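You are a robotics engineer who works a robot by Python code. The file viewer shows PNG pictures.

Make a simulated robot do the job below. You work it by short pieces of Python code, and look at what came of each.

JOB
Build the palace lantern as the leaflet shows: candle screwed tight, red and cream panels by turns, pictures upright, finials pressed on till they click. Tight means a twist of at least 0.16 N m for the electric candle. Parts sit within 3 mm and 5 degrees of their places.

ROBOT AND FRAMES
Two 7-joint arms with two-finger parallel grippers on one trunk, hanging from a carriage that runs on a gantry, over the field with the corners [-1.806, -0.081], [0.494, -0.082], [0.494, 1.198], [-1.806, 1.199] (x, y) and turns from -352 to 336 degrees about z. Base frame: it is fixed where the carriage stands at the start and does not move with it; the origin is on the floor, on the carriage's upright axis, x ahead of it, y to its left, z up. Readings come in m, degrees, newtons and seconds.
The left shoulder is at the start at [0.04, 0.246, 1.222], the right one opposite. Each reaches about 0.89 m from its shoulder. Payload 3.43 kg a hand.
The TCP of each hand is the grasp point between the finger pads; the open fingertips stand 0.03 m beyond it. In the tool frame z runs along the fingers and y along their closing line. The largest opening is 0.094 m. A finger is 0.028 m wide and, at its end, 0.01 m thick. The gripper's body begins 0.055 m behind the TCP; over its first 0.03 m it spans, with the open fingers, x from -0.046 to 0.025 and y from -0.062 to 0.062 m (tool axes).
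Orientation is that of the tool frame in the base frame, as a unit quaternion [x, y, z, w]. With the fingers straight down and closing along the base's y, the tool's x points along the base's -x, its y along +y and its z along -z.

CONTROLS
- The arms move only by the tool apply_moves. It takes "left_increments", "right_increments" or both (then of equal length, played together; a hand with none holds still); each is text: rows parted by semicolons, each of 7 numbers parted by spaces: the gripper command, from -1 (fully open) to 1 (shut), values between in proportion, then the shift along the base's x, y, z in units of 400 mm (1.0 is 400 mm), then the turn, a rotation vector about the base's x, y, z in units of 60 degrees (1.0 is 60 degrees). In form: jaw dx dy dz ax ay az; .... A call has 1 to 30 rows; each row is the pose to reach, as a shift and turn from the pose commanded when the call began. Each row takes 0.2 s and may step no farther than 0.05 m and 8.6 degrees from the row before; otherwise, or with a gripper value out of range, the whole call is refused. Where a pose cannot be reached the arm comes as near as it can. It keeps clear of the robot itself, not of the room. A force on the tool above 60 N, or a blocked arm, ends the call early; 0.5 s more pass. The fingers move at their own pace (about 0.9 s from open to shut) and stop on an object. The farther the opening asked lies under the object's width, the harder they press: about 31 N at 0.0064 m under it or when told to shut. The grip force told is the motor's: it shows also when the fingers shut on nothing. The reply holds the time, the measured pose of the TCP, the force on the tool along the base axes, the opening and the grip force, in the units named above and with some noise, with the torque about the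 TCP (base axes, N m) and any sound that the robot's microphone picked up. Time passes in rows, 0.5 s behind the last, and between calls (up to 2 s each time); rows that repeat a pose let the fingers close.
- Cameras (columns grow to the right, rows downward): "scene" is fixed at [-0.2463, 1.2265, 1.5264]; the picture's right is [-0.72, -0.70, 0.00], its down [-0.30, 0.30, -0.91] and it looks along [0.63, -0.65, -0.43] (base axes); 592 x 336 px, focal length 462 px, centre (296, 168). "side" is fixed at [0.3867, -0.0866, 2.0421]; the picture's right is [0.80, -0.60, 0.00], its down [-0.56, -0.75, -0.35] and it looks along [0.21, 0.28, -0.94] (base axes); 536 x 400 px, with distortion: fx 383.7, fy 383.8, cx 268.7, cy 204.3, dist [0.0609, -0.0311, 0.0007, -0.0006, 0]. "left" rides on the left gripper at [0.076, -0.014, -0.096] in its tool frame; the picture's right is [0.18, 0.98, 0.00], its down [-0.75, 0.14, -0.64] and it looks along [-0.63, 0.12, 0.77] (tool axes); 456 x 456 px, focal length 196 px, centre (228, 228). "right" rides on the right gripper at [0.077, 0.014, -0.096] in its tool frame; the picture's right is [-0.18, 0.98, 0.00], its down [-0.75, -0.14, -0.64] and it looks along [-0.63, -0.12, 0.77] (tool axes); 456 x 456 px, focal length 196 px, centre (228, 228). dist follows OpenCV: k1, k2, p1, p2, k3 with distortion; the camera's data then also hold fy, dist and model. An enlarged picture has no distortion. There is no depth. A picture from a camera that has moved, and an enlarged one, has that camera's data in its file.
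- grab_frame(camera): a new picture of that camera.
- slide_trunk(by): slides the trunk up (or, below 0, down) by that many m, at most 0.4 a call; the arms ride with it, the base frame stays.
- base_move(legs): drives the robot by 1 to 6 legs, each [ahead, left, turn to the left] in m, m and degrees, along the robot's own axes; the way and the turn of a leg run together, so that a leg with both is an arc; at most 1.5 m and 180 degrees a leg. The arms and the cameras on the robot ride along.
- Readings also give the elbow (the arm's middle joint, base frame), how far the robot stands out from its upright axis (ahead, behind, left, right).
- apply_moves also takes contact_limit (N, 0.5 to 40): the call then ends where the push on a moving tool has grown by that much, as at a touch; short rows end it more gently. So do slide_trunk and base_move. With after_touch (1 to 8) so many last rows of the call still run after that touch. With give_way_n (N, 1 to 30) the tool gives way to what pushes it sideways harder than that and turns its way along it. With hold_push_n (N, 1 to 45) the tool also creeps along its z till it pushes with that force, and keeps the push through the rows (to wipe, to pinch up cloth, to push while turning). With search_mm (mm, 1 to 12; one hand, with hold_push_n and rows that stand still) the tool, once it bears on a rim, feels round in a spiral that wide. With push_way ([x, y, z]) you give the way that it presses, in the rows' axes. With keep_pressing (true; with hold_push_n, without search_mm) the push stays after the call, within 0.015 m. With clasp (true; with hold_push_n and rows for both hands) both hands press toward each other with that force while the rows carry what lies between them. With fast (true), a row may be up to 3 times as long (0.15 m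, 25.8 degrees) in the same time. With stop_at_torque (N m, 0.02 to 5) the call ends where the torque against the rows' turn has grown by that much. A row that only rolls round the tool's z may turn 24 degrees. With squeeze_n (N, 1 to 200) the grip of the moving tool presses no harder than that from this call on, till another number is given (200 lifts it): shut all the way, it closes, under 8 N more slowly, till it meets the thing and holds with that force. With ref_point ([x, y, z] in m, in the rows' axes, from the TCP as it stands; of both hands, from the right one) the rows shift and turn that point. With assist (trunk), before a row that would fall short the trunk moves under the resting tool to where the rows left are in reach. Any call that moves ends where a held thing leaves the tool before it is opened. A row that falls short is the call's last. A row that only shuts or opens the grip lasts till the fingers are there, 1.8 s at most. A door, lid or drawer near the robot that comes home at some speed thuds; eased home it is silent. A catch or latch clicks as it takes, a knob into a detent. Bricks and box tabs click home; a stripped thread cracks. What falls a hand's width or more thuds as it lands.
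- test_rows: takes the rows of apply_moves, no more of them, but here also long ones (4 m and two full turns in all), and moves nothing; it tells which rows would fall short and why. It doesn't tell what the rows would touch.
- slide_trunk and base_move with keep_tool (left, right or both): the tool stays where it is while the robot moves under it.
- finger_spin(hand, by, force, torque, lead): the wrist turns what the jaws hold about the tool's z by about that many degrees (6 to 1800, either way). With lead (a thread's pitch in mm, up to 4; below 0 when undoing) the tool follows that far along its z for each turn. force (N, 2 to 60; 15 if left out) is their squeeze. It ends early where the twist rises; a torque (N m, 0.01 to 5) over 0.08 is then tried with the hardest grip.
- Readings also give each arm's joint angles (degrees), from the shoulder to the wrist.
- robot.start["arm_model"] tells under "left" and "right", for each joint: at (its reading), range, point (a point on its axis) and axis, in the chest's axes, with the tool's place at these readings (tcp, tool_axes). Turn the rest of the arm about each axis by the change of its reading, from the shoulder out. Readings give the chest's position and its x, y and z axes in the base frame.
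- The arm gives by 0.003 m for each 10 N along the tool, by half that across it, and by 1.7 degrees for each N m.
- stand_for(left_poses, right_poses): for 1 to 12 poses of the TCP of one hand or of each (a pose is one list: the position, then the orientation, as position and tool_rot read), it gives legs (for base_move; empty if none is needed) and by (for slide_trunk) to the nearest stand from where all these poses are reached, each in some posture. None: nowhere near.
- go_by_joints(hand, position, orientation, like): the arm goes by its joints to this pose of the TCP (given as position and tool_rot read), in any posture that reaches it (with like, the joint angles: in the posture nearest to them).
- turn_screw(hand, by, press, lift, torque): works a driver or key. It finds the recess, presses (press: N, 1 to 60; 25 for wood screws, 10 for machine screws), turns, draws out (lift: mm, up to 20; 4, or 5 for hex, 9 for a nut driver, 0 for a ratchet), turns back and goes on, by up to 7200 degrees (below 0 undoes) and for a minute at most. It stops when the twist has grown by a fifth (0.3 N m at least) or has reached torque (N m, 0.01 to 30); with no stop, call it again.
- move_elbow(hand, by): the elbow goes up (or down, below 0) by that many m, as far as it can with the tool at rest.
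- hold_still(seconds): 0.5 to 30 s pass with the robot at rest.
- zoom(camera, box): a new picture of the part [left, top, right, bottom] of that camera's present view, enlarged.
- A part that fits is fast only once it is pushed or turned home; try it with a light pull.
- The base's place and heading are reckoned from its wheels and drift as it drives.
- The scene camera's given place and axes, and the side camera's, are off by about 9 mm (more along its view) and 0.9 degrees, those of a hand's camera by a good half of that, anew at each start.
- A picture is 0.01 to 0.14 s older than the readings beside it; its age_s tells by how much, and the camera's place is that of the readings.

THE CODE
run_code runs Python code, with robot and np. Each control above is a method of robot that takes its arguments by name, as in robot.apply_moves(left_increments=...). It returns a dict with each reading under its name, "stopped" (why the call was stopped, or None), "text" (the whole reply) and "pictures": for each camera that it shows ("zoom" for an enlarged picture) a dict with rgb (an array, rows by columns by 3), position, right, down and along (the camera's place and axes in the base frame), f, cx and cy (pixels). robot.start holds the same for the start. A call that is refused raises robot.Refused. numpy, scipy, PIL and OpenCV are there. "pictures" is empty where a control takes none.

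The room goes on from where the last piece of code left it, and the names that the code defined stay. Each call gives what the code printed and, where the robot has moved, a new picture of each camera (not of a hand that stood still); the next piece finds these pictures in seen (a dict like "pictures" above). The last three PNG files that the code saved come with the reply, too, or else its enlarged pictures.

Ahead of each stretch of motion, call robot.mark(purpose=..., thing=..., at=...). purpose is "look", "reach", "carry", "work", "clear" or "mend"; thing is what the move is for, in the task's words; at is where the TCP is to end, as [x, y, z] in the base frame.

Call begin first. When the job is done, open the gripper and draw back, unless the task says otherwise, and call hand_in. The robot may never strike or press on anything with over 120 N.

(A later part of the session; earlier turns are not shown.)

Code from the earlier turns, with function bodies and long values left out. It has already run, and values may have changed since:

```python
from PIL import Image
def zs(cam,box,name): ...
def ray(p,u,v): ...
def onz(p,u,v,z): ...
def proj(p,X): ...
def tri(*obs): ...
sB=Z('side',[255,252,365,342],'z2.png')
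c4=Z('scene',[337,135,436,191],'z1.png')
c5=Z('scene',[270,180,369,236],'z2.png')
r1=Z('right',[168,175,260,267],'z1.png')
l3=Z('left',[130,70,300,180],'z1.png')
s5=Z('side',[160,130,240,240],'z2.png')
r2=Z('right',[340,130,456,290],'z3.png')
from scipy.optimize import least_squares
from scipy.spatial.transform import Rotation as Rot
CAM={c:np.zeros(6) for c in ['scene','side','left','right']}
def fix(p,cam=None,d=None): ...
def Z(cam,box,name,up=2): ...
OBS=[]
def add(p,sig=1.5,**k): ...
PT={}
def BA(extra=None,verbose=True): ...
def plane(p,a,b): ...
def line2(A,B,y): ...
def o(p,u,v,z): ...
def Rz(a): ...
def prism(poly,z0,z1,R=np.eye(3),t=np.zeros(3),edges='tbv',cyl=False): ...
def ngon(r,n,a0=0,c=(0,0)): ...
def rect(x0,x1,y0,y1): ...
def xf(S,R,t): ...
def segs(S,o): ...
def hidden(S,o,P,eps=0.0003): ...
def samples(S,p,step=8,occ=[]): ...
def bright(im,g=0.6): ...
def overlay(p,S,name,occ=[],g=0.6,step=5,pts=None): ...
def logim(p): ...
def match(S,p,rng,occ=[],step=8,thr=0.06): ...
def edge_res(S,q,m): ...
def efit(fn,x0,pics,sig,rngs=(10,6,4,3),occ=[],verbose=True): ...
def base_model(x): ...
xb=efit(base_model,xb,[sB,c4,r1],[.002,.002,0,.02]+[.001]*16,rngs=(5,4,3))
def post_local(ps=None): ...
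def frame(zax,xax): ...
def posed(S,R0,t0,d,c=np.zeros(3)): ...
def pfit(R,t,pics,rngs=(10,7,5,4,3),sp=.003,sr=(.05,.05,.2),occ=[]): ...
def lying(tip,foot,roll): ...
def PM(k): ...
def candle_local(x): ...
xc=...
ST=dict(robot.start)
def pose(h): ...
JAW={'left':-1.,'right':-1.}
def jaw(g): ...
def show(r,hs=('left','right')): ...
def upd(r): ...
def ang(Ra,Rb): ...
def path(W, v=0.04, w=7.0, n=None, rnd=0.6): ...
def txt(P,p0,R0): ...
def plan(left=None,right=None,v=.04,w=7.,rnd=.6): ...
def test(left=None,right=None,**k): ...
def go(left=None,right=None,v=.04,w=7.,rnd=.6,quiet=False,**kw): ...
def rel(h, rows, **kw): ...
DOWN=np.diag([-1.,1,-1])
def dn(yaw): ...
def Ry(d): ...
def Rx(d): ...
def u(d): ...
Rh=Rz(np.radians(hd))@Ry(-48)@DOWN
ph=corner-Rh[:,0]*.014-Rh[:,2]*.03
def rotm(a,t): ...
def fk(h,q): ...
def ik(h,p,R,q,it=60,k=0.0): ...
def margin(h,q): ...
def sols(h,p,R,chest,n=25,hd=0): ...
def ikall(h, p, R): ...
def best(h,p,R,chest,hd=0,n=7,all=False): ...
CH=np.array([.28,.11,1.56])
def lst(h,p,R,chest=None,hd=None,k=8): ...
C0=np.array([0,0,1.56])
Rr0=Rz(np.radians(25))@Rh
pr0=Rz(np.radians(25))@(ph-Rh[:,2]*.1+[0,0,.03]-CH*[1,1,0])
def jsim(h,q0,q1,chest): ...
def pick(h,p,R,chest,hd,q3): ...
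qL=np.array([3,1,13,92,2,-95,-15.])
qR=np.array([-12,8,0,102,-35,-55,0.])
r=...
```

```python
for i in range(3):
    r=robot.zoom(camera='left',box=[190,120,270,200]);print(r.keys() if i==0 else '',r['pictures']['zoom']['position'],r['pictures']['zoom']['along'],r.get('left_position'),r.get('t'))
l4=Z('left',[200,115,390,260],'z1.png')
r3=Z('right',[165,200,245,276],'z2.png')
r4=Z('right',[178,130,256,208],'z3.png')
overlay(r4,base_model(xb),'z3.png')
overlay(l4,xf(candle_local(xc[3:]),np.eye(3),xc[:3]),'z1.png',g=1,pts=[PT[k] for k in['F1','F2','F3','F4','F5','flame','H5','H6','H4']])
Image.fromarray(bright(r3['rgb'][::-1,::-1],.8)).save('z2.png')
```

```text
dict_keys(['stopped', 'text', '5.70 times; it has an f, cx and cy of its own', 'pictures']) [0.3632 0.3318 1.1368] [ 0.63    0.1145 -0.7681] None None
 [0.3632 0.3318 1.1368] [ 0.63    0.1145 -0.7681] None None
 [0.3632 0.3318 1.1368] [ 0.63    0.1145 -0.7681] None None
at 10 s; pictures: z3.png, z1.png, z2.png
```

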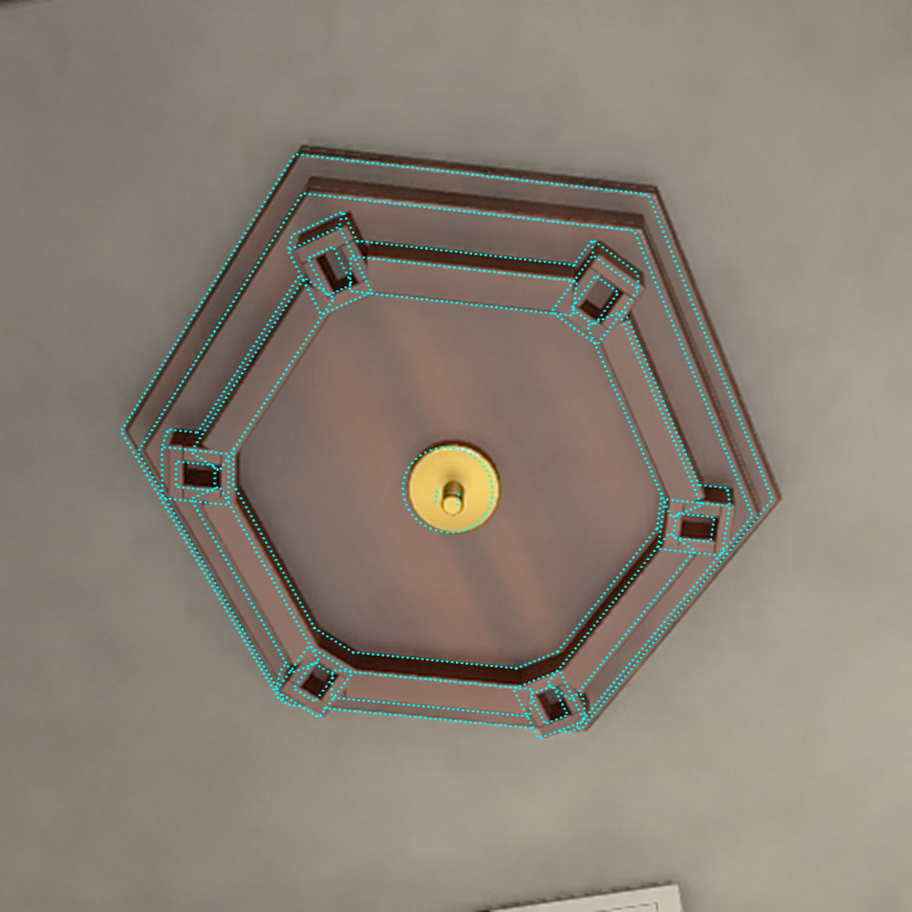

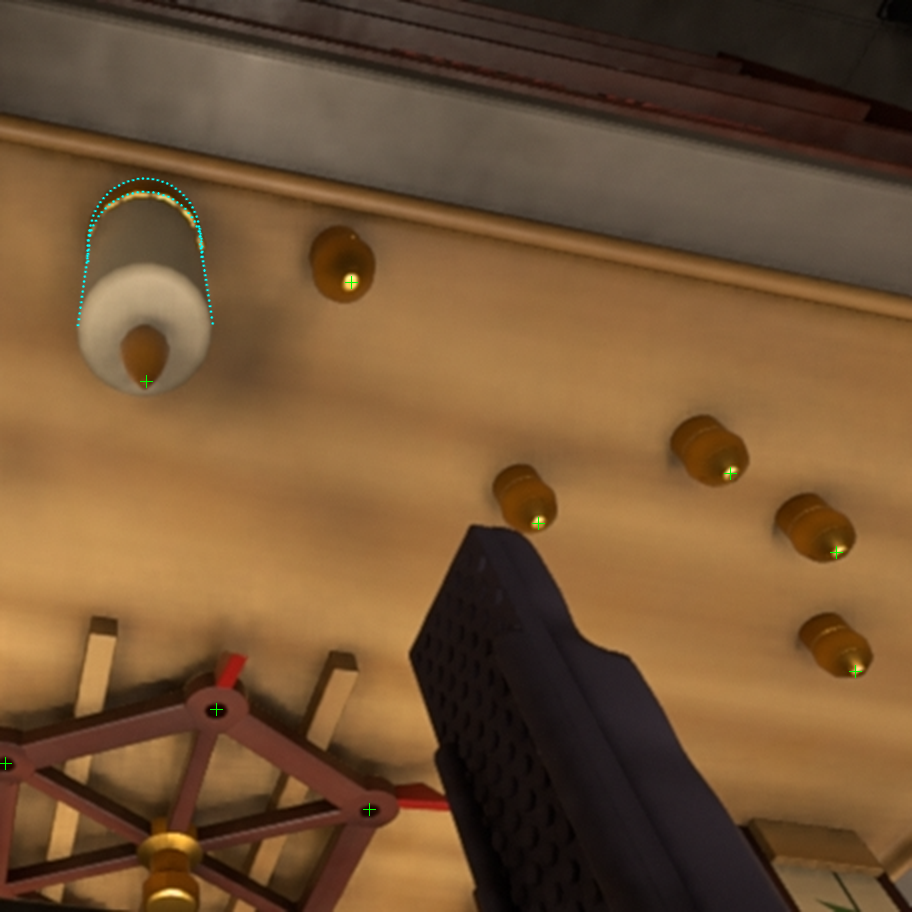

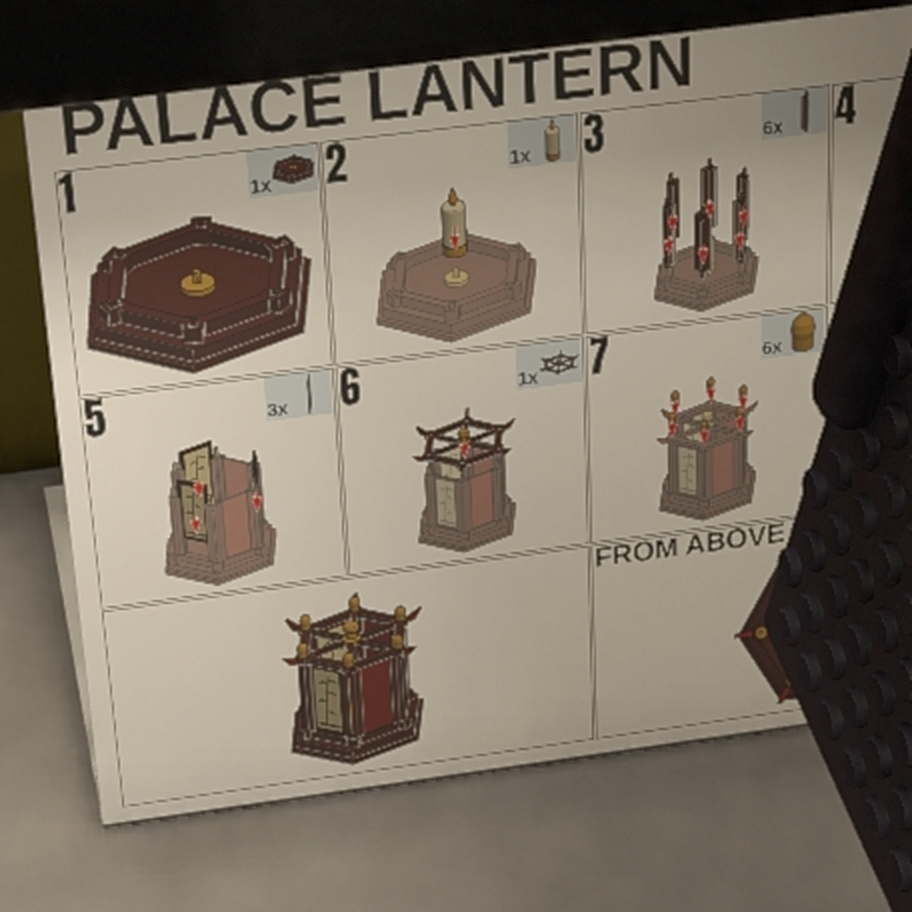

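```python
def fingers(p,R,gap,z0=-.02):
    S=[prism(rect(-.014,.014,gap/2,gap/2+.01),z0,.03),prism(rect(-.014,.014,-gap/2-.01,-gap/2),z0,.03)]
    return xf(S,R,p)
# nominal mount of the hand cameras in the tool frame
MOUNT={}
for h in('left','right'):
    p0=np.array(robot.start[h+'_position']);R0=Rot.from_quat(robot.start[h+'_tool_rot']).as_matrix();c=robot.start['pictures'][h]
    print(h,R0.T@(c['position']-p0),R0.T@c['right'],R0.T@c['down'],R0.T@c['along'])
for h,pp in(('left',l4),('right',r4)):
    p0,R0=pose(h);print(h,R0.T@(pp['position']-p0),R0.T@pp['right'],R0.T@pp['down'],R0.T@pp['along'],ST[h+'_tool_rot'])
la=Z('left',[100,170,200,270],'z1.png');lb=Z('left',[270,190,370,290],'z2.png')
overlay(la,fingers(*pose('left'),.0935),'z1.png',g=.45);overlay(lb,fingers(*pose('left'),.0935),'z2.png',g=.45)
cg=Z('scene',[310,115,380,185],'z3.png');overlay(cg,fingers(*pose('left'),.0935),'z3.png',g=.5)
```

```text
left [ 0.0763 -0.0146 -0.0963] [ 0.184   0.9829 -0.0006] [-0.7533  0.1406 -0.6425] [-0.6315  0.1186  0.7663]
right [ 0.0764  0.0143 -0.0958] [-0.1841  0.983   0.0005] [-0.753  -0.1406 -0.6428] [-0.6318 -0.1186  0.766 ]
left [ 0.0773 -0.015  -0.0962] [ 0.1848  0.9827 -0.0005] [-0.7545  0.1414 -0.6409] [-0.6298  0.1188  0.7676] [0.001, 1.0, -0.002, 0.0]
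right [ 0.0759  0.0171 -0.0968] [-0.1862  0.9825 -0.0001] [-0.7526 -0.1427 -0.6429] [-0.6317 -0.1196  0.766 ] [-0.001, 1.0, 0.0, 0.0]
at 10 s; pictures: z1.png, z2.png, z3.png
```

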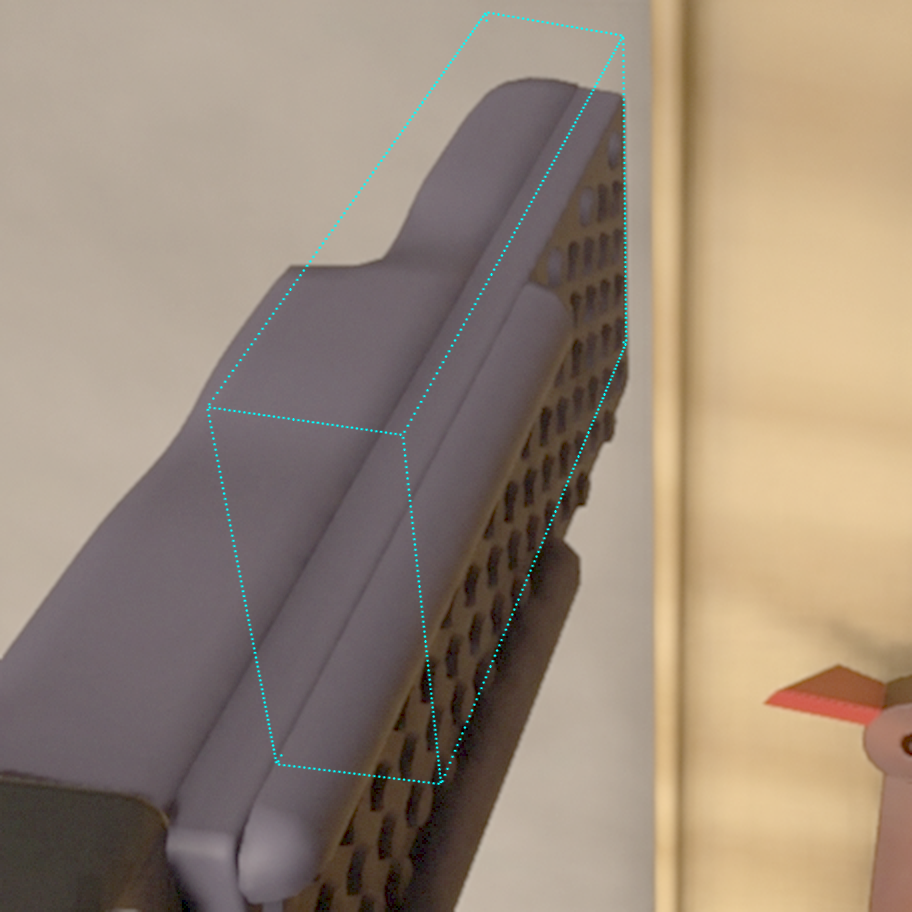

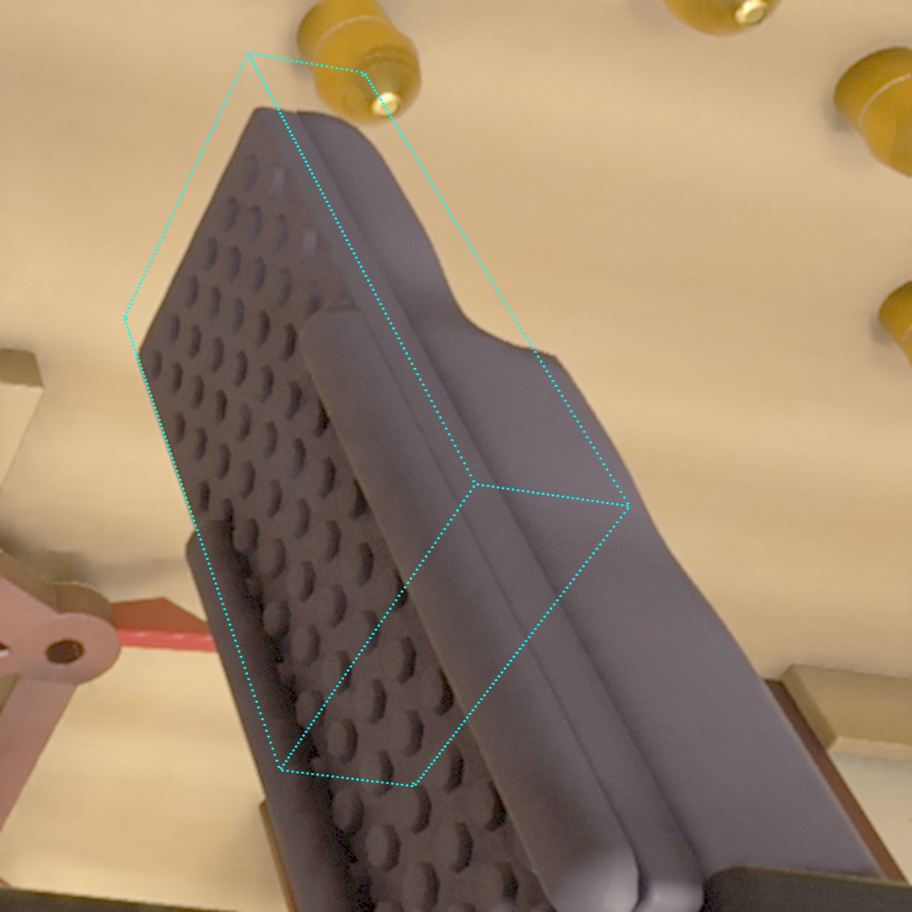

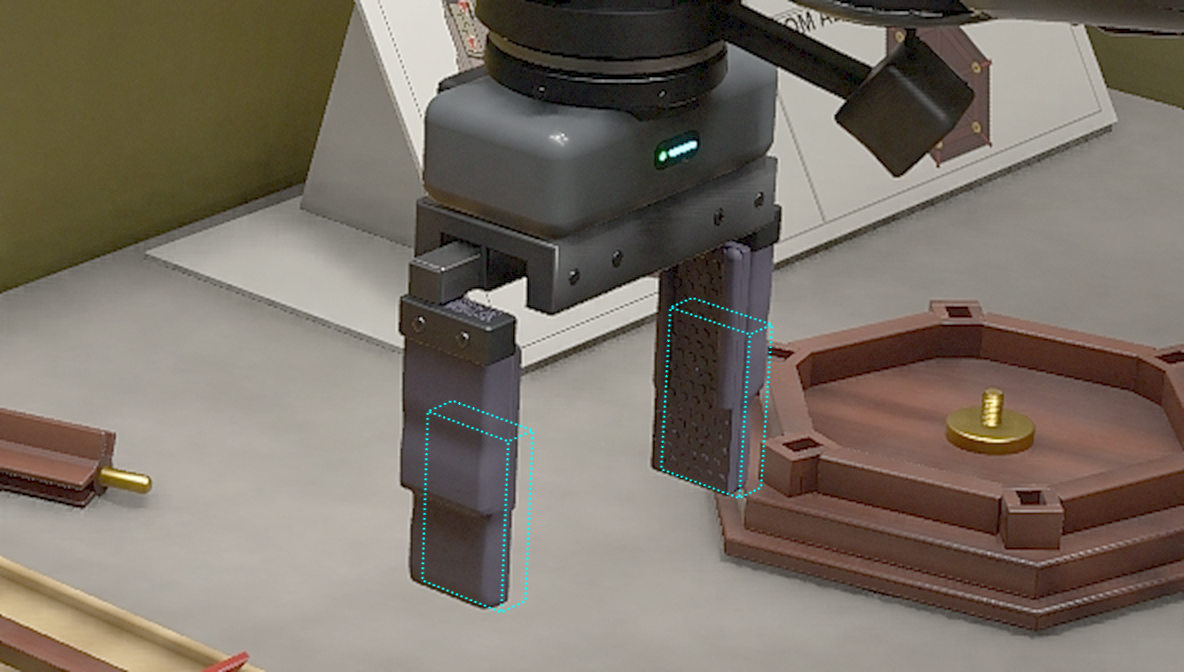

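```python
def mount(h):
    s=-1 if h=='left' else 1;R=Rz(np.radians(10.6*s));a=np.radians(40)
    return R@np.array([.0778,0,-.096]),R@np.array([[0,1,0],[-np.cos(a),0,-np.sin(a)],[-np.sin(a),0,np.cos(a)]]).T
def toolof(p):
    m,M=mount(p['cam']);C=np.stack([p['right'],p['down'],p['along']],1);R=Rot.from_matrix(C@M.T).as_matrix();return p['position']-R@m,R
def setpose(p,t,R):
    m,M=mount(p['cam']);q=dict(p);q['position']=t+R@m;q['right'],q['down'],q['along']=(R@M).T;return q
def intool(p):logim(p);return setpose(p,np.zeros(3),np.eye(3))
print(mount('left'))
ra=Z('right',[100,185,200,285],'z1.png');rb=Z('right',[270,160,370,260],'z2.png')
overlay(intool(ra),fingers(np.zeros(3),np.eye(3),.0939),'z1.png',g=.4);overlay(intool(rb),fingers(np.zeros(3),np.eye(3),.0939),'z2.png',g=.4)
Image.fromarray(bright(l4['rgb'],1)).save('z3.png')
```

```text
(array([ 0.0765, -0.0143, -0.096 ]), array([[ 0.184 , -0.753 , -0.6318],
       [ 0.9829,  0.1409,  0.1182],
       [ 0.    , -0.6428,  0.766 ]]))
at 10 s; pictures: z1.png, z2.png, z3.png
```

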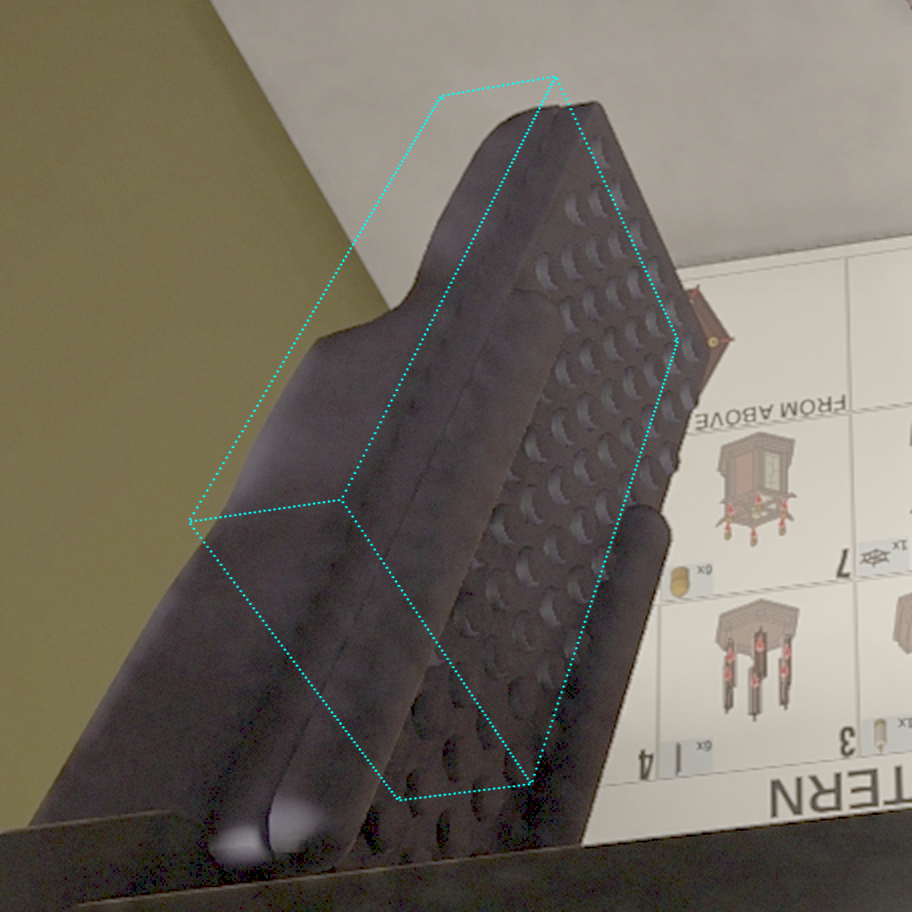

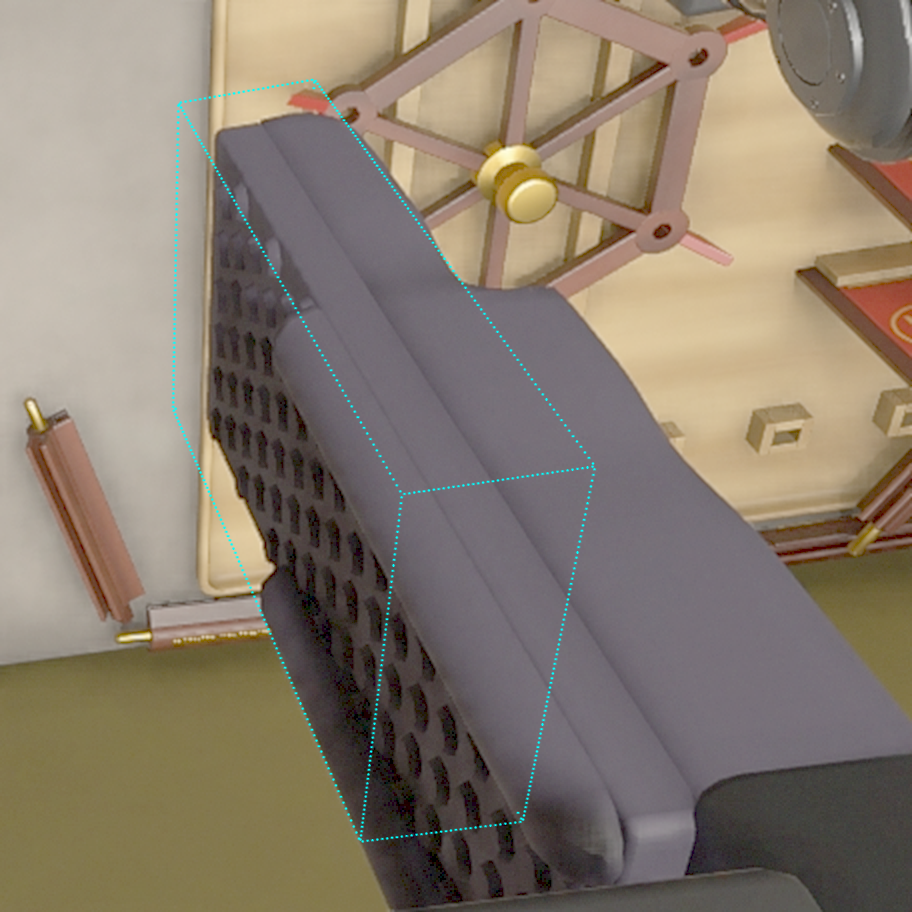

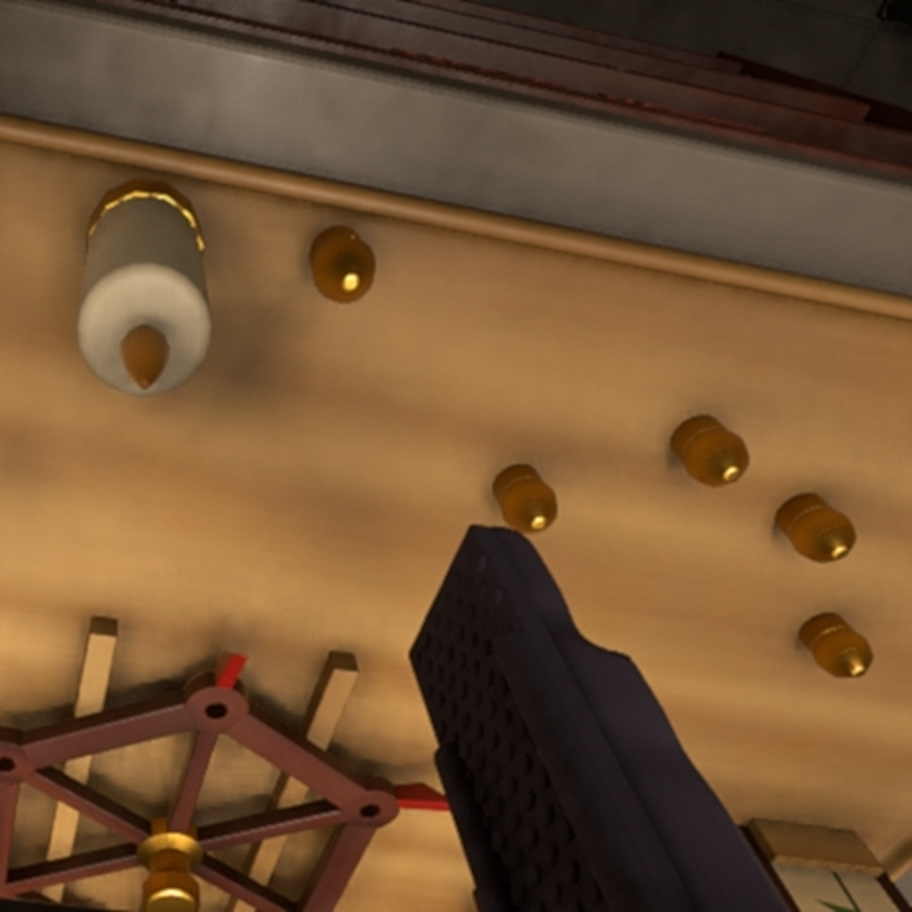

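```python
add(l4,1.5,F1=(351,282),F2=(539,522),F3=(731,473),F4=(839,551),F5=(856,669),flame=(145,385),H5=(216,710),H6=(370,811))
add(r4,1.5,Se=(336,267),Sf=(602,295),Sa=(698,529),Sb=(552,708),Sc=(317,682),Sd=(201,476),stud=(453,504))
add(rb,2,H1=(662,232),H6=(698,56),H3=(349,115),knob=(531,200),P6t=(30,402),P5t=(118,638))
FOBS=[(intool(la),1,-1,.0935,(622,94)),(intool(la),-1,-1,.0935,(627,378)),(intool(lb),1,1,.0935,(258,106)),(intool(lb),-1,1,.0935,(139,354)),
(intool(ra),1,-1,.0939,(598,101)),(intool(ra),-1,-1,.0939,(704,368)),(intool(rb),1,1,.0939,(217,131)),(intool(rb),-1,1,.0939,(209,428))]
XOBS=[(cg,l4,-1,-1,.0935,(652,468)),(cg,l4,1,-1,.0935,(727,491))]
NUI={};FG=np.array([.014,.03,0])
def key(p):return (p['cam'],)+tuple(np.round(p['position'],4))
def nudged(p,n):
    t,R=toolof(p);return setpose(p,t+n[3:],Rot.from_rotvec(n[:3]).as_matrix()@R)
_fix=fix
def fix(p,cam=None,d=None,n=None):
    if n is None:n=NUI.get(key(p))
    return _fix(p if n is None else nudged(p,n),cam,d)
def BA(verbose=True):
    names=sorted({o[1] for o in OBS});cams=list(CAM);pics={id(o[0]):o[0] for o in OBS}
    keys=sorted({key(p) for p in pics.values() if p['cam'] in('left','right')})
    X0=[PT[n] if n in PT else tri(*[(fix(p),*uv) for p,m,uv,s in OBS if m==n])[0] for n in names]
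    x0=np.concatenate([CAM[c] for c in cams]+X0+[NUI.get(k,np.zeros(6)) for k in keys]+[FG]);a=24+3*len(names)
    G={k:([o[1] for o in OBS if id(o[0])==k],np.array([o[2] for o in OBS if id(o[0])==k]),np.array([o[3] for o in OBS if id(o[0])==k])) for k in pics}
    def res(x,det=False):
        D={c:x[6*i:6*i+6] for i,c in enumerate(cams)};P={n:x[24+3*i:27+3*i] for i,n in enumerate(names)};N={k:x[a+6*i:a+6*i+6] for i,k in enumerate(keys)};fg=x[-3:]
        r=[((proj(fix(p,d=D[p['cam']],n=N.get(key(p))),np.array([P[n] for n in G[k][0]]))-G[k][1])/G[k][2][:,None]).ravel() for k,p in pics.items()]
        rf=[(proj(_fix(p,d=D[p['cam']]),[sx*fg[0],sy*(g/2+fg[2]),fg[1]])[0]-uv)/4 for p,sx,sy,g,uv in FOBS]
        for p,ph_,sx,sy,g,uv in XOBS:
            t,R=toolof(nudged(ph_,N[key(ph_)]));rf.append((proj(_fix(p,d=D[p['cam']]),t+R@[sx*fg[0],sy*(g/2+fg[2]),fg[1]])[0]-uv)/3)
        if det:return D,P,N,fg,r,rf
        r+=rf
        for c in cams:
            k=1 if c in('scene','side') else .55
            r.append(D[c][:3]/(np.radians(.55)*k));r.append(D[c][3:]/(np.array([.005,.005,.009])*k))
        for k in keys:r.append(N[k]/np.r_[[np.radians(.12)]*3,[.0008]*3])
        r.append((fg-[.014,.03,0])/[.0007,.0007,.0005])
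        return np.concatenate(r)
    s=least_squares(res,x0,loss='soft_l1',f_scale=1.5,x_scale=0.01,max_nfev=25)
    D,P,N,fg,r,rf=res(s.x,True);CAM.update(D);PT.update(P);NUI.update(N);FG[:]=fg
    if verbose:
        for c in cams:print(c,np.degrees(D[c][:3]).round(2),(D[c][3:]*1000).round(1))
        for k in keys:print(k[0],np.degrees(N[k][:3]).round(2),(N[k][3:]*1000).round(1))
        print('fg',fg*1000,'rms',np.sqrt(np.mean(np.square(np.concatenate(r)))),np.array(rf).round(1).ravel())
BA()
for n in ['stud','flame','F1','knob','Sa','Sd','P5t','P6t','C3p']:print(n,PT[n])
```

```text
scene [ 0.56 -0.16 -0.49] [-0.5  2.5 -6.5]
side [-0.04 -0.38 -0.17] [ 0.2  1.3 19.2]
left [ 0.09 -0.27  0.07] [-2.4 -4.9 -1.9]
right [-0.03  0.07 -0.01] [-1.9 -1.1 -4.2]
left [ 0.04  0.   -0.06] [ 0.2 -0.2 -0.2]
left [-0.05  0.01  0.04] [ 0.  -0.2  0.3]
right [-0.03 -0.02  0.02] [ 0.3 -0.3  0. ]
right [ 0.03 -0.02  0.01] [-0.5  0.6  0.1]
fg [13.5532 29.8056  0.4287] rms 5.17969118163059 [ 0.4 -0.7  0.1  1.   0.1 -0.5 -0.5  0.3 -1.2  0.9  0.7 -2.9  0.2  0.8 -0.1 -0.4  0.2 -1.   0.4  0.6]
stud [ 0.5562 -0.0385  0.901 ]
flame [0.4357 0.3432 0.9584]
F1 [0.4297 0.3962 0.8878]
knob [0.6718 0.3985 0.9095]
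Sa [0.5807 0.0426 0.898 ]
Sd [ 0.5317 -0.1202  0.8985]
P5t [0.9321 0.2239 0.8718]
P6t [0.7664 0.1819 0.8672]
C3p [0.7622 0.7064 0.9912]
at 10 s; pictures: none, as the robot has not moved
```

```python
def outl(th=3):
    for o in OBS:
        e=proj(fix(o[0]),PT[o[1]])[0]-o[2]
        if np.abs(e).max()>th*o[3]:print(o[0]['cam'],o[1],e.round(1))
outl()
print({k:proj(fix(rb),PT[k])[0].round() for k in['H1','H2','H3','H4','H5','H6']})
```

```text
side H3 [-6.9 -3.4]
right H3 [ -4.  162.5]
{'H1': array([662., 231.]), 'H2': array([487., 334.]), 'H3': array([345., 277.]), 'H4': array([350., 115.]), 'H5': array([536.,  -8.]), 'H6': array([699.,  56.])}
at 10 s; pictures: none, as the robot has not moved
```

```python
OBS[:]=[(o[0],'H4',o[2],o[3]) if(o[0] is rb and o[1]=='H3') else o for o in OBS];BA();outl()
for n in ['stud','flame','F1','knob','Sa','Sd','P5t','P6t','C3p']:print(n,PT[n])
xb[:2]+=[-.004,-.002];xb=efit(base_model,xb,[sB,c4,r1,r4],[.002,.002,.002,.02]+[.0005]*16,rngs=(7,5,4,3));print(xb[:3],np.degrees(xb[3]),(xb[4:]*1000).round(1))
xc[:2]+=[-.004,-.002];xc=efit(lambda x:xf(candle_local(x[3:]),np.eye(3),x[:3]),xc,[c5,s5,r2,l3,l4],[.002,.002,.002,.001,0,.001,.002],rngs=(7,5,3));print(xc)
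print(toolof(nudged(l4,NUI[key(l4)])))
```

```text
scene [ 0.56 -0.16 -0.48] [-0.5  2.6 -6. ]
side [-0.04 -0.38 -0.16] [ 0.2  1.5 19.6]
left [ 0.09 -0.26  0.08] [-2.5 -4.9 -1.9]
right [-0.03  0.09 -0.02] [-1.9 -1.1 -4.2]
left [ 0.05 -0.   -0.06] [ 0.2 -0.2 -0.2]
left [-0.05  0.01  0.04] [ 0.  -0.2  0.2]
right [-0.03 -0.01  0.03] [ 0.3 -0.3  0.1]
right [ 0.04 -0.02 -0.  ] [-0.5  0.6  0. ]
fg [13.5491 29.8018  0.4184] rms 0.5545269771846755 [ 0.4 -0.7  0.1  1.1  0.1 -0.5 -0.5  0.3 -1.2  0.9  0.7 -2.9  0.2  0.9 -0.1 -0.4  0.2 -0.9  0.3  0.6]
stud [ 0.5561 -0.0384  0.901 ]
flame [0.4357 0.3432 0.9585]
F1 [0.4297 0.3962 0.8879]
knob [0.6716 0.3986 0.9096]
Sa [0.5806 0.0428 0.8981]
Sd [ 0.5316 -0.1201  0.8986]
P5t [0.9319 0.224  0.872 ]
P6t [0.7663 0.1819 0.8674]
C3p [0.7621 0.7063 0.9913]
n [1469, 1043, 1341, 1248] med [0.39, 0.78, 0.76, 0.64]
[ 0.5559 -0.0385  0.8601] 13.10755737184584 [114.2   9.3 106.2  23.5  84.8  11.1   9.1   6.4   4.5  37.9  78.9  67.9  15.5  28.7   3.7  41. ]
n [108, 42, 72, 60, 76] med [0.82, 0.53, 0.7, 0.89, 0.87]
[0.4359 0.3432 0.8632 0.0147 0.075  0.0154 0.0133]
(array([0.4396, 0.3455, 1.0403]), array([[-1.    ,  0.0022, -0.0026],
       [ 0.0022,  1.    , -0.0031],
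       [ 0.0026, -0.0031, -1.    ]]))
at 10 s; pictures: none, as the robot has not moved
```

```python
def meas(h):return np.array(ST[h+'_position'],float),Rot.from_quat(ST[h+'_tool_rot']).as_matrix()
CMD={'left':(np.array([.44,.3453,1.04]),DOWN.copy())}
def pose(h):return CMD[h] if h in CMD else meas(h)
def go(left=None,right=None,v=.04,w=7.,rnd=.6,quiet=False,**kw):
    P,n=plan(left,right,v,w,rnd);B={h:pose(h) for h in P};m=int(np.ceil(n/np.ceil(n/30)))
    for i in range(0,n,m):
        r=upd(robot.apply_moves(**{h+'_increments':txt(p[i:i+m],*B[h]) for h,p in P.items()},**kw))
        for h,p in P.items():B[h]=p[i:i+m][-1][:2];JAW[h]=p[i:i+m][-1][2];CMD[h]=B[h]
        if r['stopped']:
            for h in P:CMD.pop(h,None)
            break
    if not quiet or r['stopped']:show(r,list(P))
    for h,p in P.items():
        e=(meas(h)[0]-p[-1][0])*1000
        print(' ',h,'err mm',e.round(1),'deg',np.degrees(Rot.from_matrix(meas(h)[1]@p[-1][1].T).as_rotvec()).round(2))
        if np.linalg.norm(e)>5:CMD.pop(h,None)
    return r
def rel(h,rows,**kw):
    T=[];p,R=pose(h)
    for a in rows:
        if a[0] is not None:JAW[h]=a[0]
        d=np.array(a[1] if len(a)>1 else[0,0,0],float);w=np.array(a[2] if len(a)>2 else[0,0,0],float)
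        T.append(' '.join('%.5f'%b for b in np.r_[JAW[h],d/.4,w/60]))
    r=upd(robot.apply_moves(**{h+'_increments':'; '.join(T)},**kw));show(r,[h])
    if r['stopped'] or 'hold_push_n' in kw or 'give_way_n' in kw:CMD.pop(h,None)
    else:CMD[h]=(p+d,Rot.from_rotvec(np.radians(w)).as_matrix()@R)
    return r
robot.mark(purpose='reach',thing='electric candle',at=[.4359,.3432,.922])
go(left=[([.4359,.3432,.99],DOWN,jaw(.055)),([.4359,.3432,.922],DOWN,jaw(.046))],v=.03)
lc=Z('left',[150,130,310,290],'z1.png')
overlay(intool(lc),xf(candle_local(xc[3:]),np.diag([1,-1,-1]),np.array([0,0,.922-.8632]))+fingers(np.zeros(3),np.eye(3),ST['left_finger_gap']),'z1.png',g=.7,pts=[[0,0,.922-.9585]])
```

```text
left [0.4374 0.3453 0.9228] F [1.4, 0.3, -1.4] T [0.0, 0.0, 0.01] gap 0.05 g 0.0 q [5.5, 1.0, 14.0, 71.3, 1.1, -77.1, -15.2] el [0.1023, 0.2612, 1.2233]
  | left joints allow a turn about the tool's z of: [310.0, -120.0]
  left err mm [1.5 2.1 0.8] deg [-0.11  0.23  0.11]
at 12 s; pictures: scene, left, side, z1.png
```

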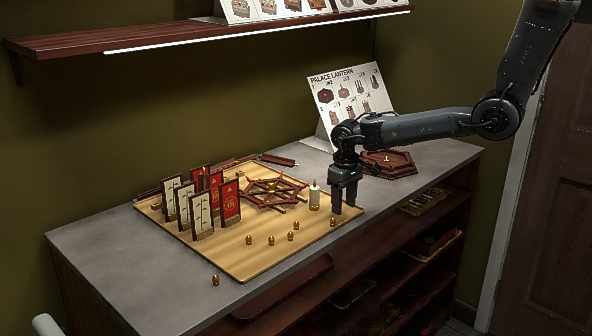

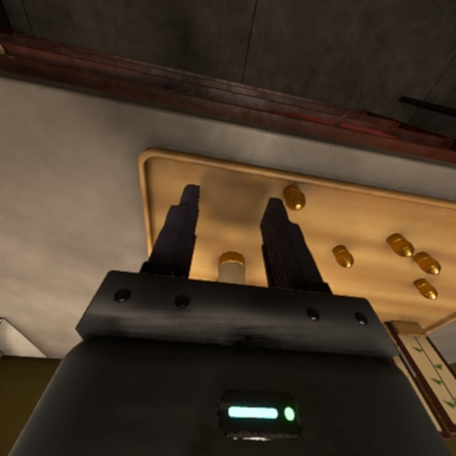

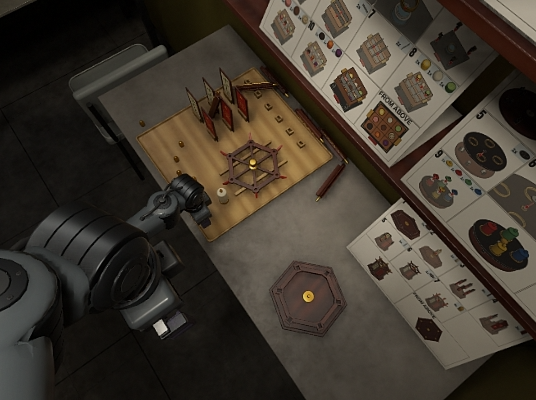

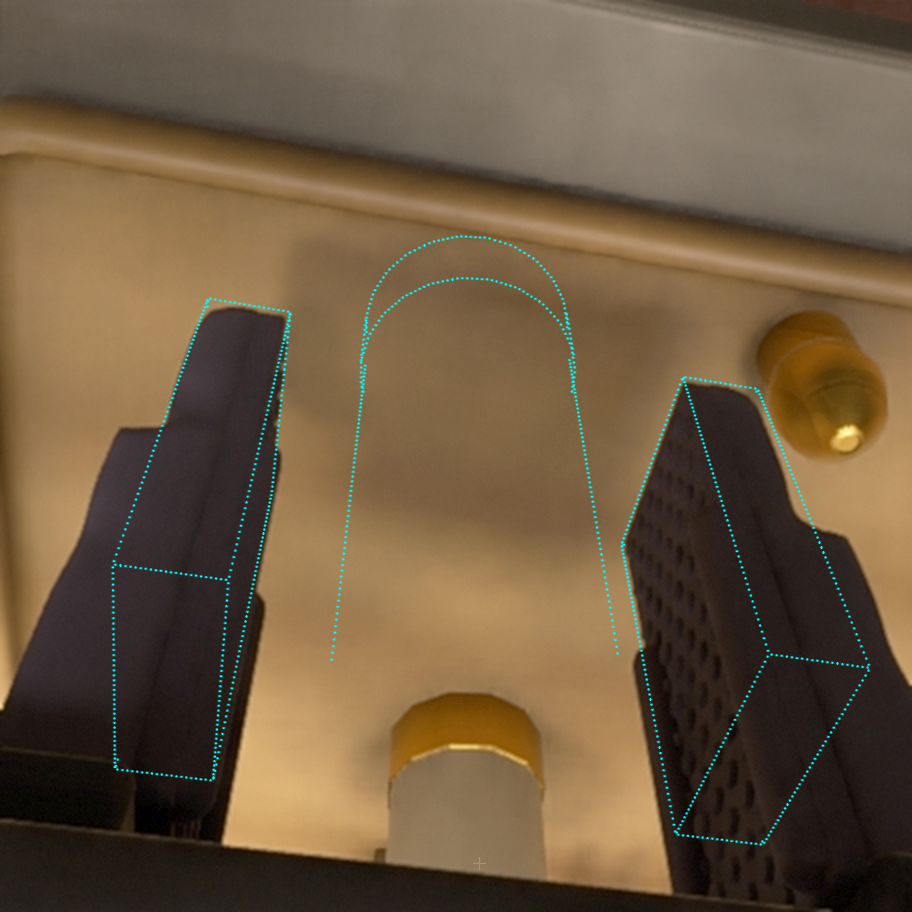

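```python
print(ST['text'])
c7=Z('scene',[265,170,364,226],'z1.png');s6=Z('side',[190,160,260,220],'z2.png')
cur=seen
d=np.abs(cur['side']['rgb'].astype(int)-robot.start['pictures']['side']['rgb']).sum(-1);d2=np.abs(cur['scene']['rgb'].astype(int)-robot.start['pictures']['scene']['rgb']).sum(-1)
im=np.zeros((400,536+592),np.uint8);im[:,:536]=np.clip(d*2,0,255);im[:336,536:]=np.clip(d2*2,0,255);Image.fromarray(im).save('z3.png')
```

```text
t: 12.2
left_position: [0.4374, 0.3453, 0.9228]
left_tool_rot: [-0.001, 1.0, -0.001, -0.002]
left_contact_force: [1.4, 0.3, -1.4]
left_wrist_torque: [0.0, 0.0, 0.01]
left_finger_gap: 0.05
left_gripper_force: 0.0
left_joint angles: [5.5, 1.0, 14.0, 71.3, 1.1, -77.1, -15.2]
left_elbow: [0.1023, 0.2612, 1.2233]
right_position: [0.315, 0.0511, 1.5376]
right_tool_rot: [-0.001, 1.0, 0.0, 0.0]
right_contact_force: [0.6, -0.2, 0.1]
right_wrist_torque: [0.01, 0.01, -0.01]
right_finger_gap: 0.0939
right_gripper_force: 0.1
right_joint angles: [154.2, 4.0, -109.7, 110.4, -47.5, 54.2, -153.5]
right_elbow: [0.1975, -0.2389, 1.8606]
left joints allow a turn about the tool's z of: [310.0, -120.0]
trunk travel left (down, up): [-0.713, 0.068]
robot x, y, heading: [0.0004, 0.0009, 0.0]
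stands out: [0.484, 0.094, 0.392, 0.316]
chest position: [0.0005, 0.0001, 1.5583]
chest axes: [[1.0, 0.0, 0.0], [0.0, 1.0, 0.0], [0.0, 0.0, 1.0]]
at 12 s; pictures: z1.png, z2.png, z3.png
```

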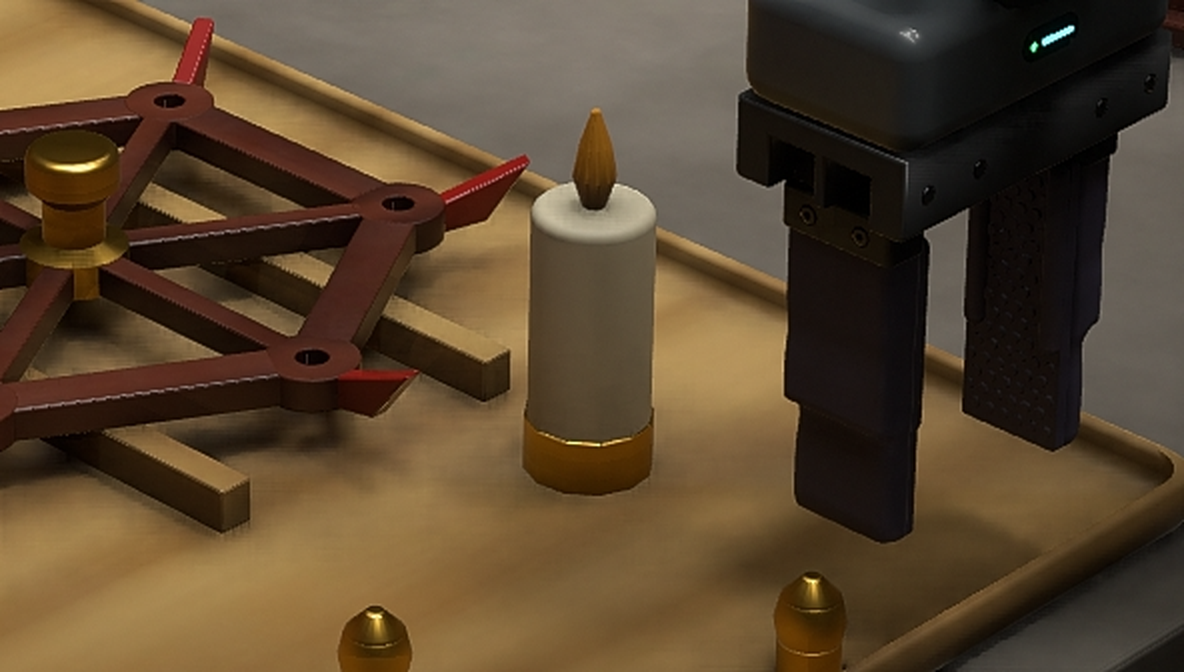

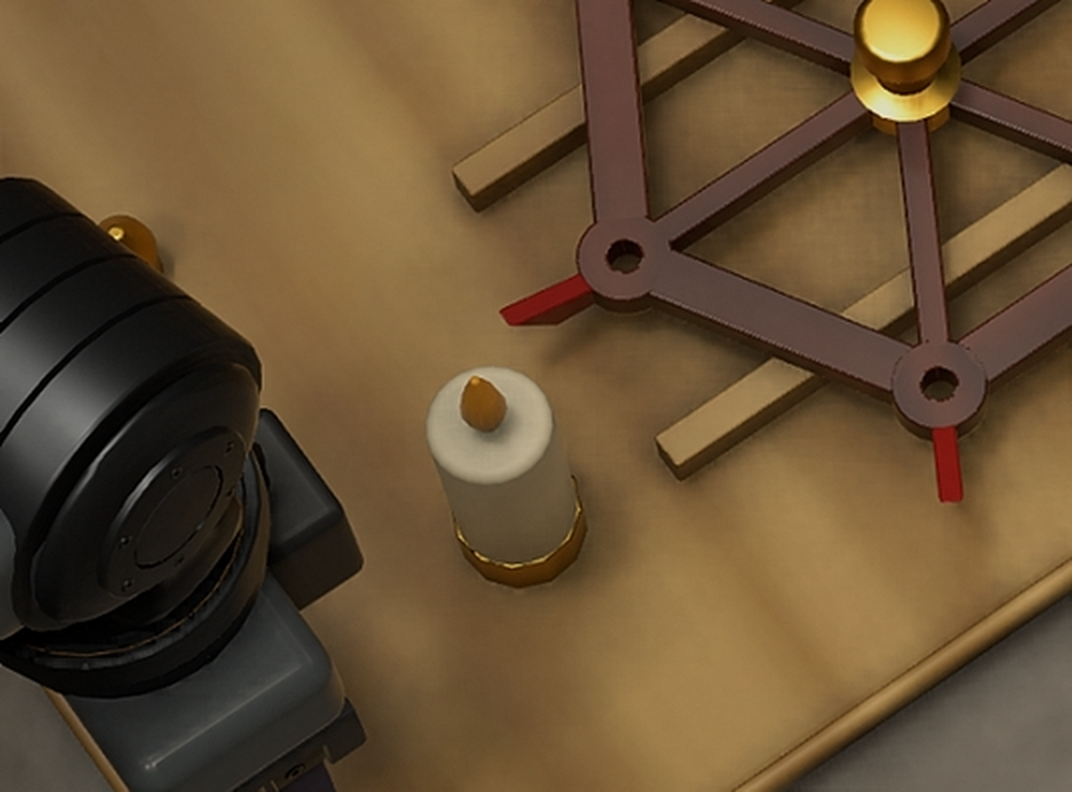

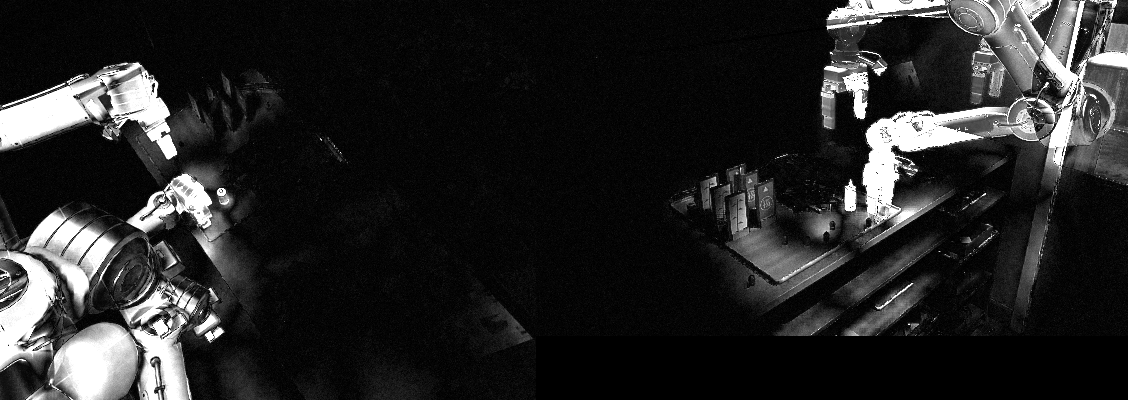

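```python
f_=tri((fix(c7),596,110),(fix(s6),475,379));print(f_)
xc2=xc.copy();xc2[:2]=f_[0][:2]
xc2=efit(lambda x:xf(candle_local(x[3:]),np.eye(3),x[:3]),xc2,[c7,s6],[.002,.002,.002,.001,0,.001,.002],rngs=(7,5,3));print(xc2)
xc3=efit(lambda x:xf(candle_local(x[3:]),np.eye(3),x[:3]),xc2,[lc],[.002,.002,0,0,0,0,0],rngs=(12,7,5,3));print(xc3,toolof(lc))
overlay(lc,xf(candle_local(xc3[3:]),np.eye(3),xc3[:3]),'z1.png',pts=[PT['F1']])
s2b=Z('side',[285,98,355,168],'z2.png')
```

```text
(array([0.5291, 0.3619, 0.9582]), [0.2, 0.2])
n [107, 84] med [0.48, 1.06]
[0.5289 0.3618 0.8631 0.0149 0.075  0.0154 0.0137]
n [101] med [0.75]
[0.5307 0.3615 0.8631 0.0149 0.075  0.0154 0.0137] (array([0.4361, 0.3434, 0.9239]), array([[-1.    , -0.0005, -0.0035],
       [-0.0005,  1.    , -0.0028],
       [ 0.0035, -0.0028, -1.    ]]))
at 12 s; pictures: z1.png, z2.png
```

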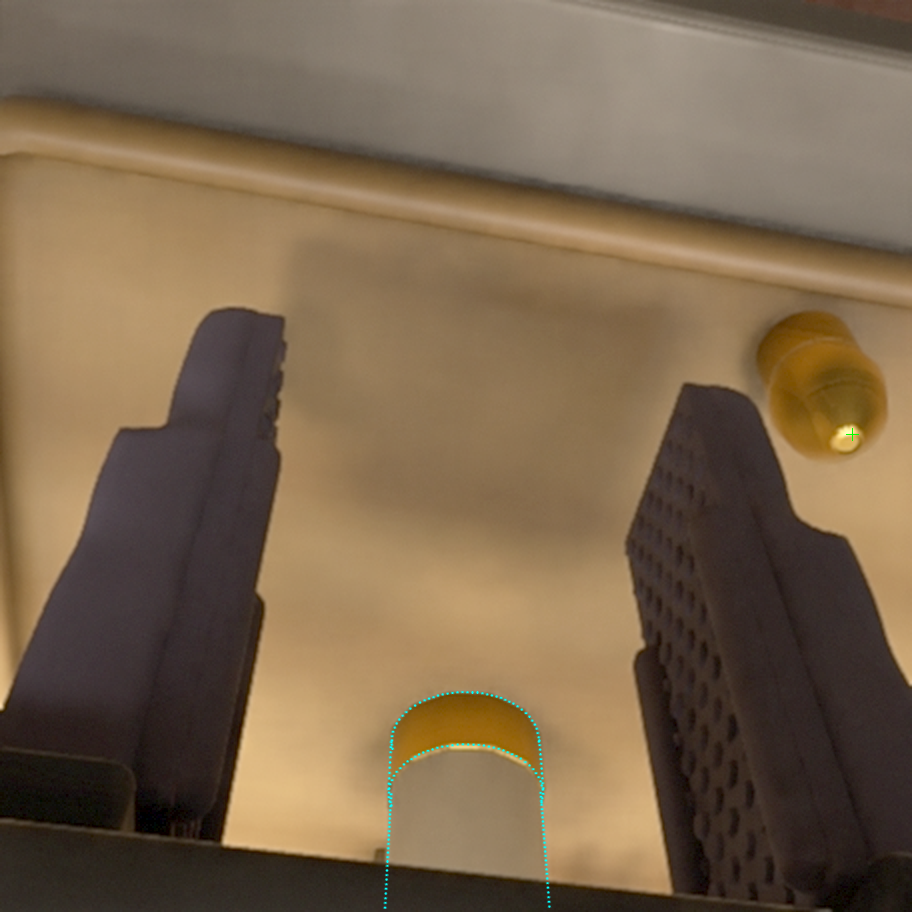

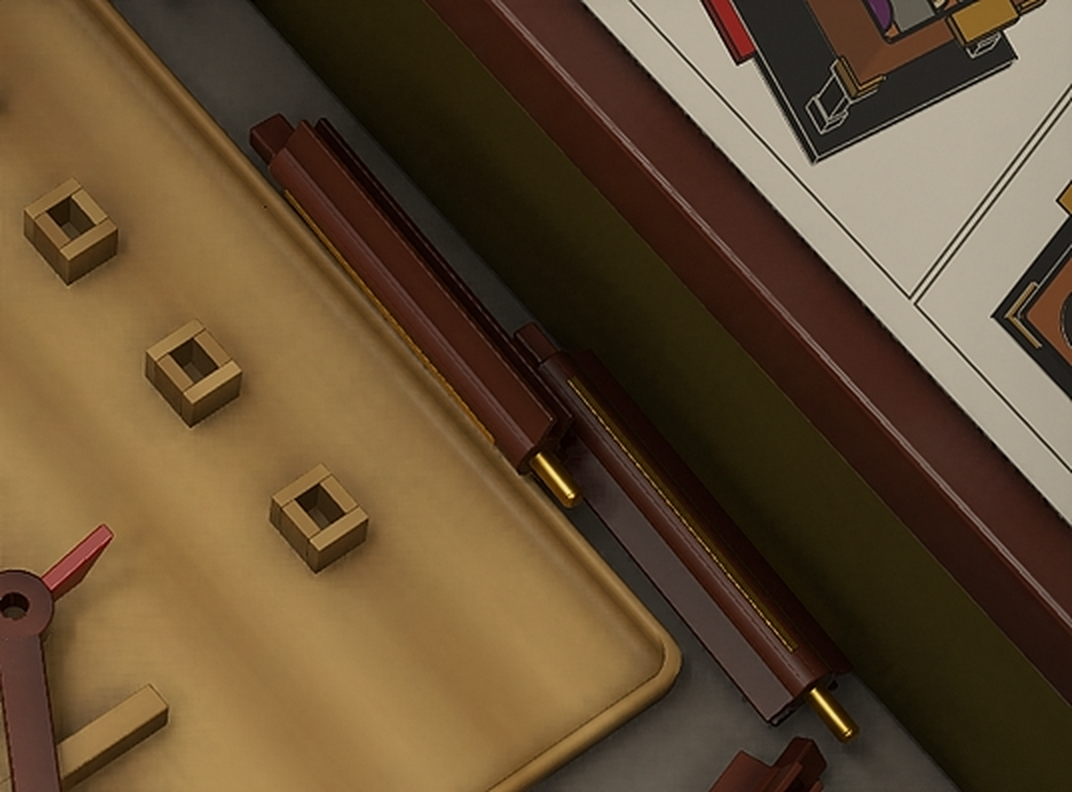

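```python
robot.mark(purpose='mend',thing='electric candle',at=[.529,.3618,.923])
go(left=[([.475,.3618,.929],DOWN,jaw(.05)),([.529,.3618,.923],DOWN,jaw(.046))],v=.03)
lc=Z('left',[150,130,310,290],'z1.png')
def candle_tool(x):return xf(candle_local(xc2[3:]),Rot.from_rotvec([x[3],x[4],0]).as_matrix()@np.diag([1,-1,-1]),x[:3])
x=efit(candle_tool,[0,0,.06,0,0],[intool(lc)],[.003,.003,.001,0,0],rngs=(20,12,7,5,3));print(x)
overlay(intool(lc),candle_tool(x)+fingers(np.zeros(3),np.eye(3),ST['left_finger_gap']),'z1.png',g=.7)
c8=Z('scene',[265,170,364,226],'z2.png')
```

```text
left [0.5294 0.3628 0.9219] F [0.1, -0.2, -0.8] T [-0.04, 0.03, 0.0] gap 0.0471 g 0.0 q [25.3, 5.6, 12.5, 43.6, 1.0, -69.8, -14.7] el [0.2084, 0.2847, 1.2693]
  | left joints allow a turn about the tool's z of: [310.0, -320.0]
  left err mm [ 0.4  1.  -1.1] deg [-0.11  0.34  0.11]
n [166] med [0.48]
[-0.0008 -0.0012  0.0598  0.      0.    ]
at 14 s; pictures: scene, left, side, z1.png, z2.png
```

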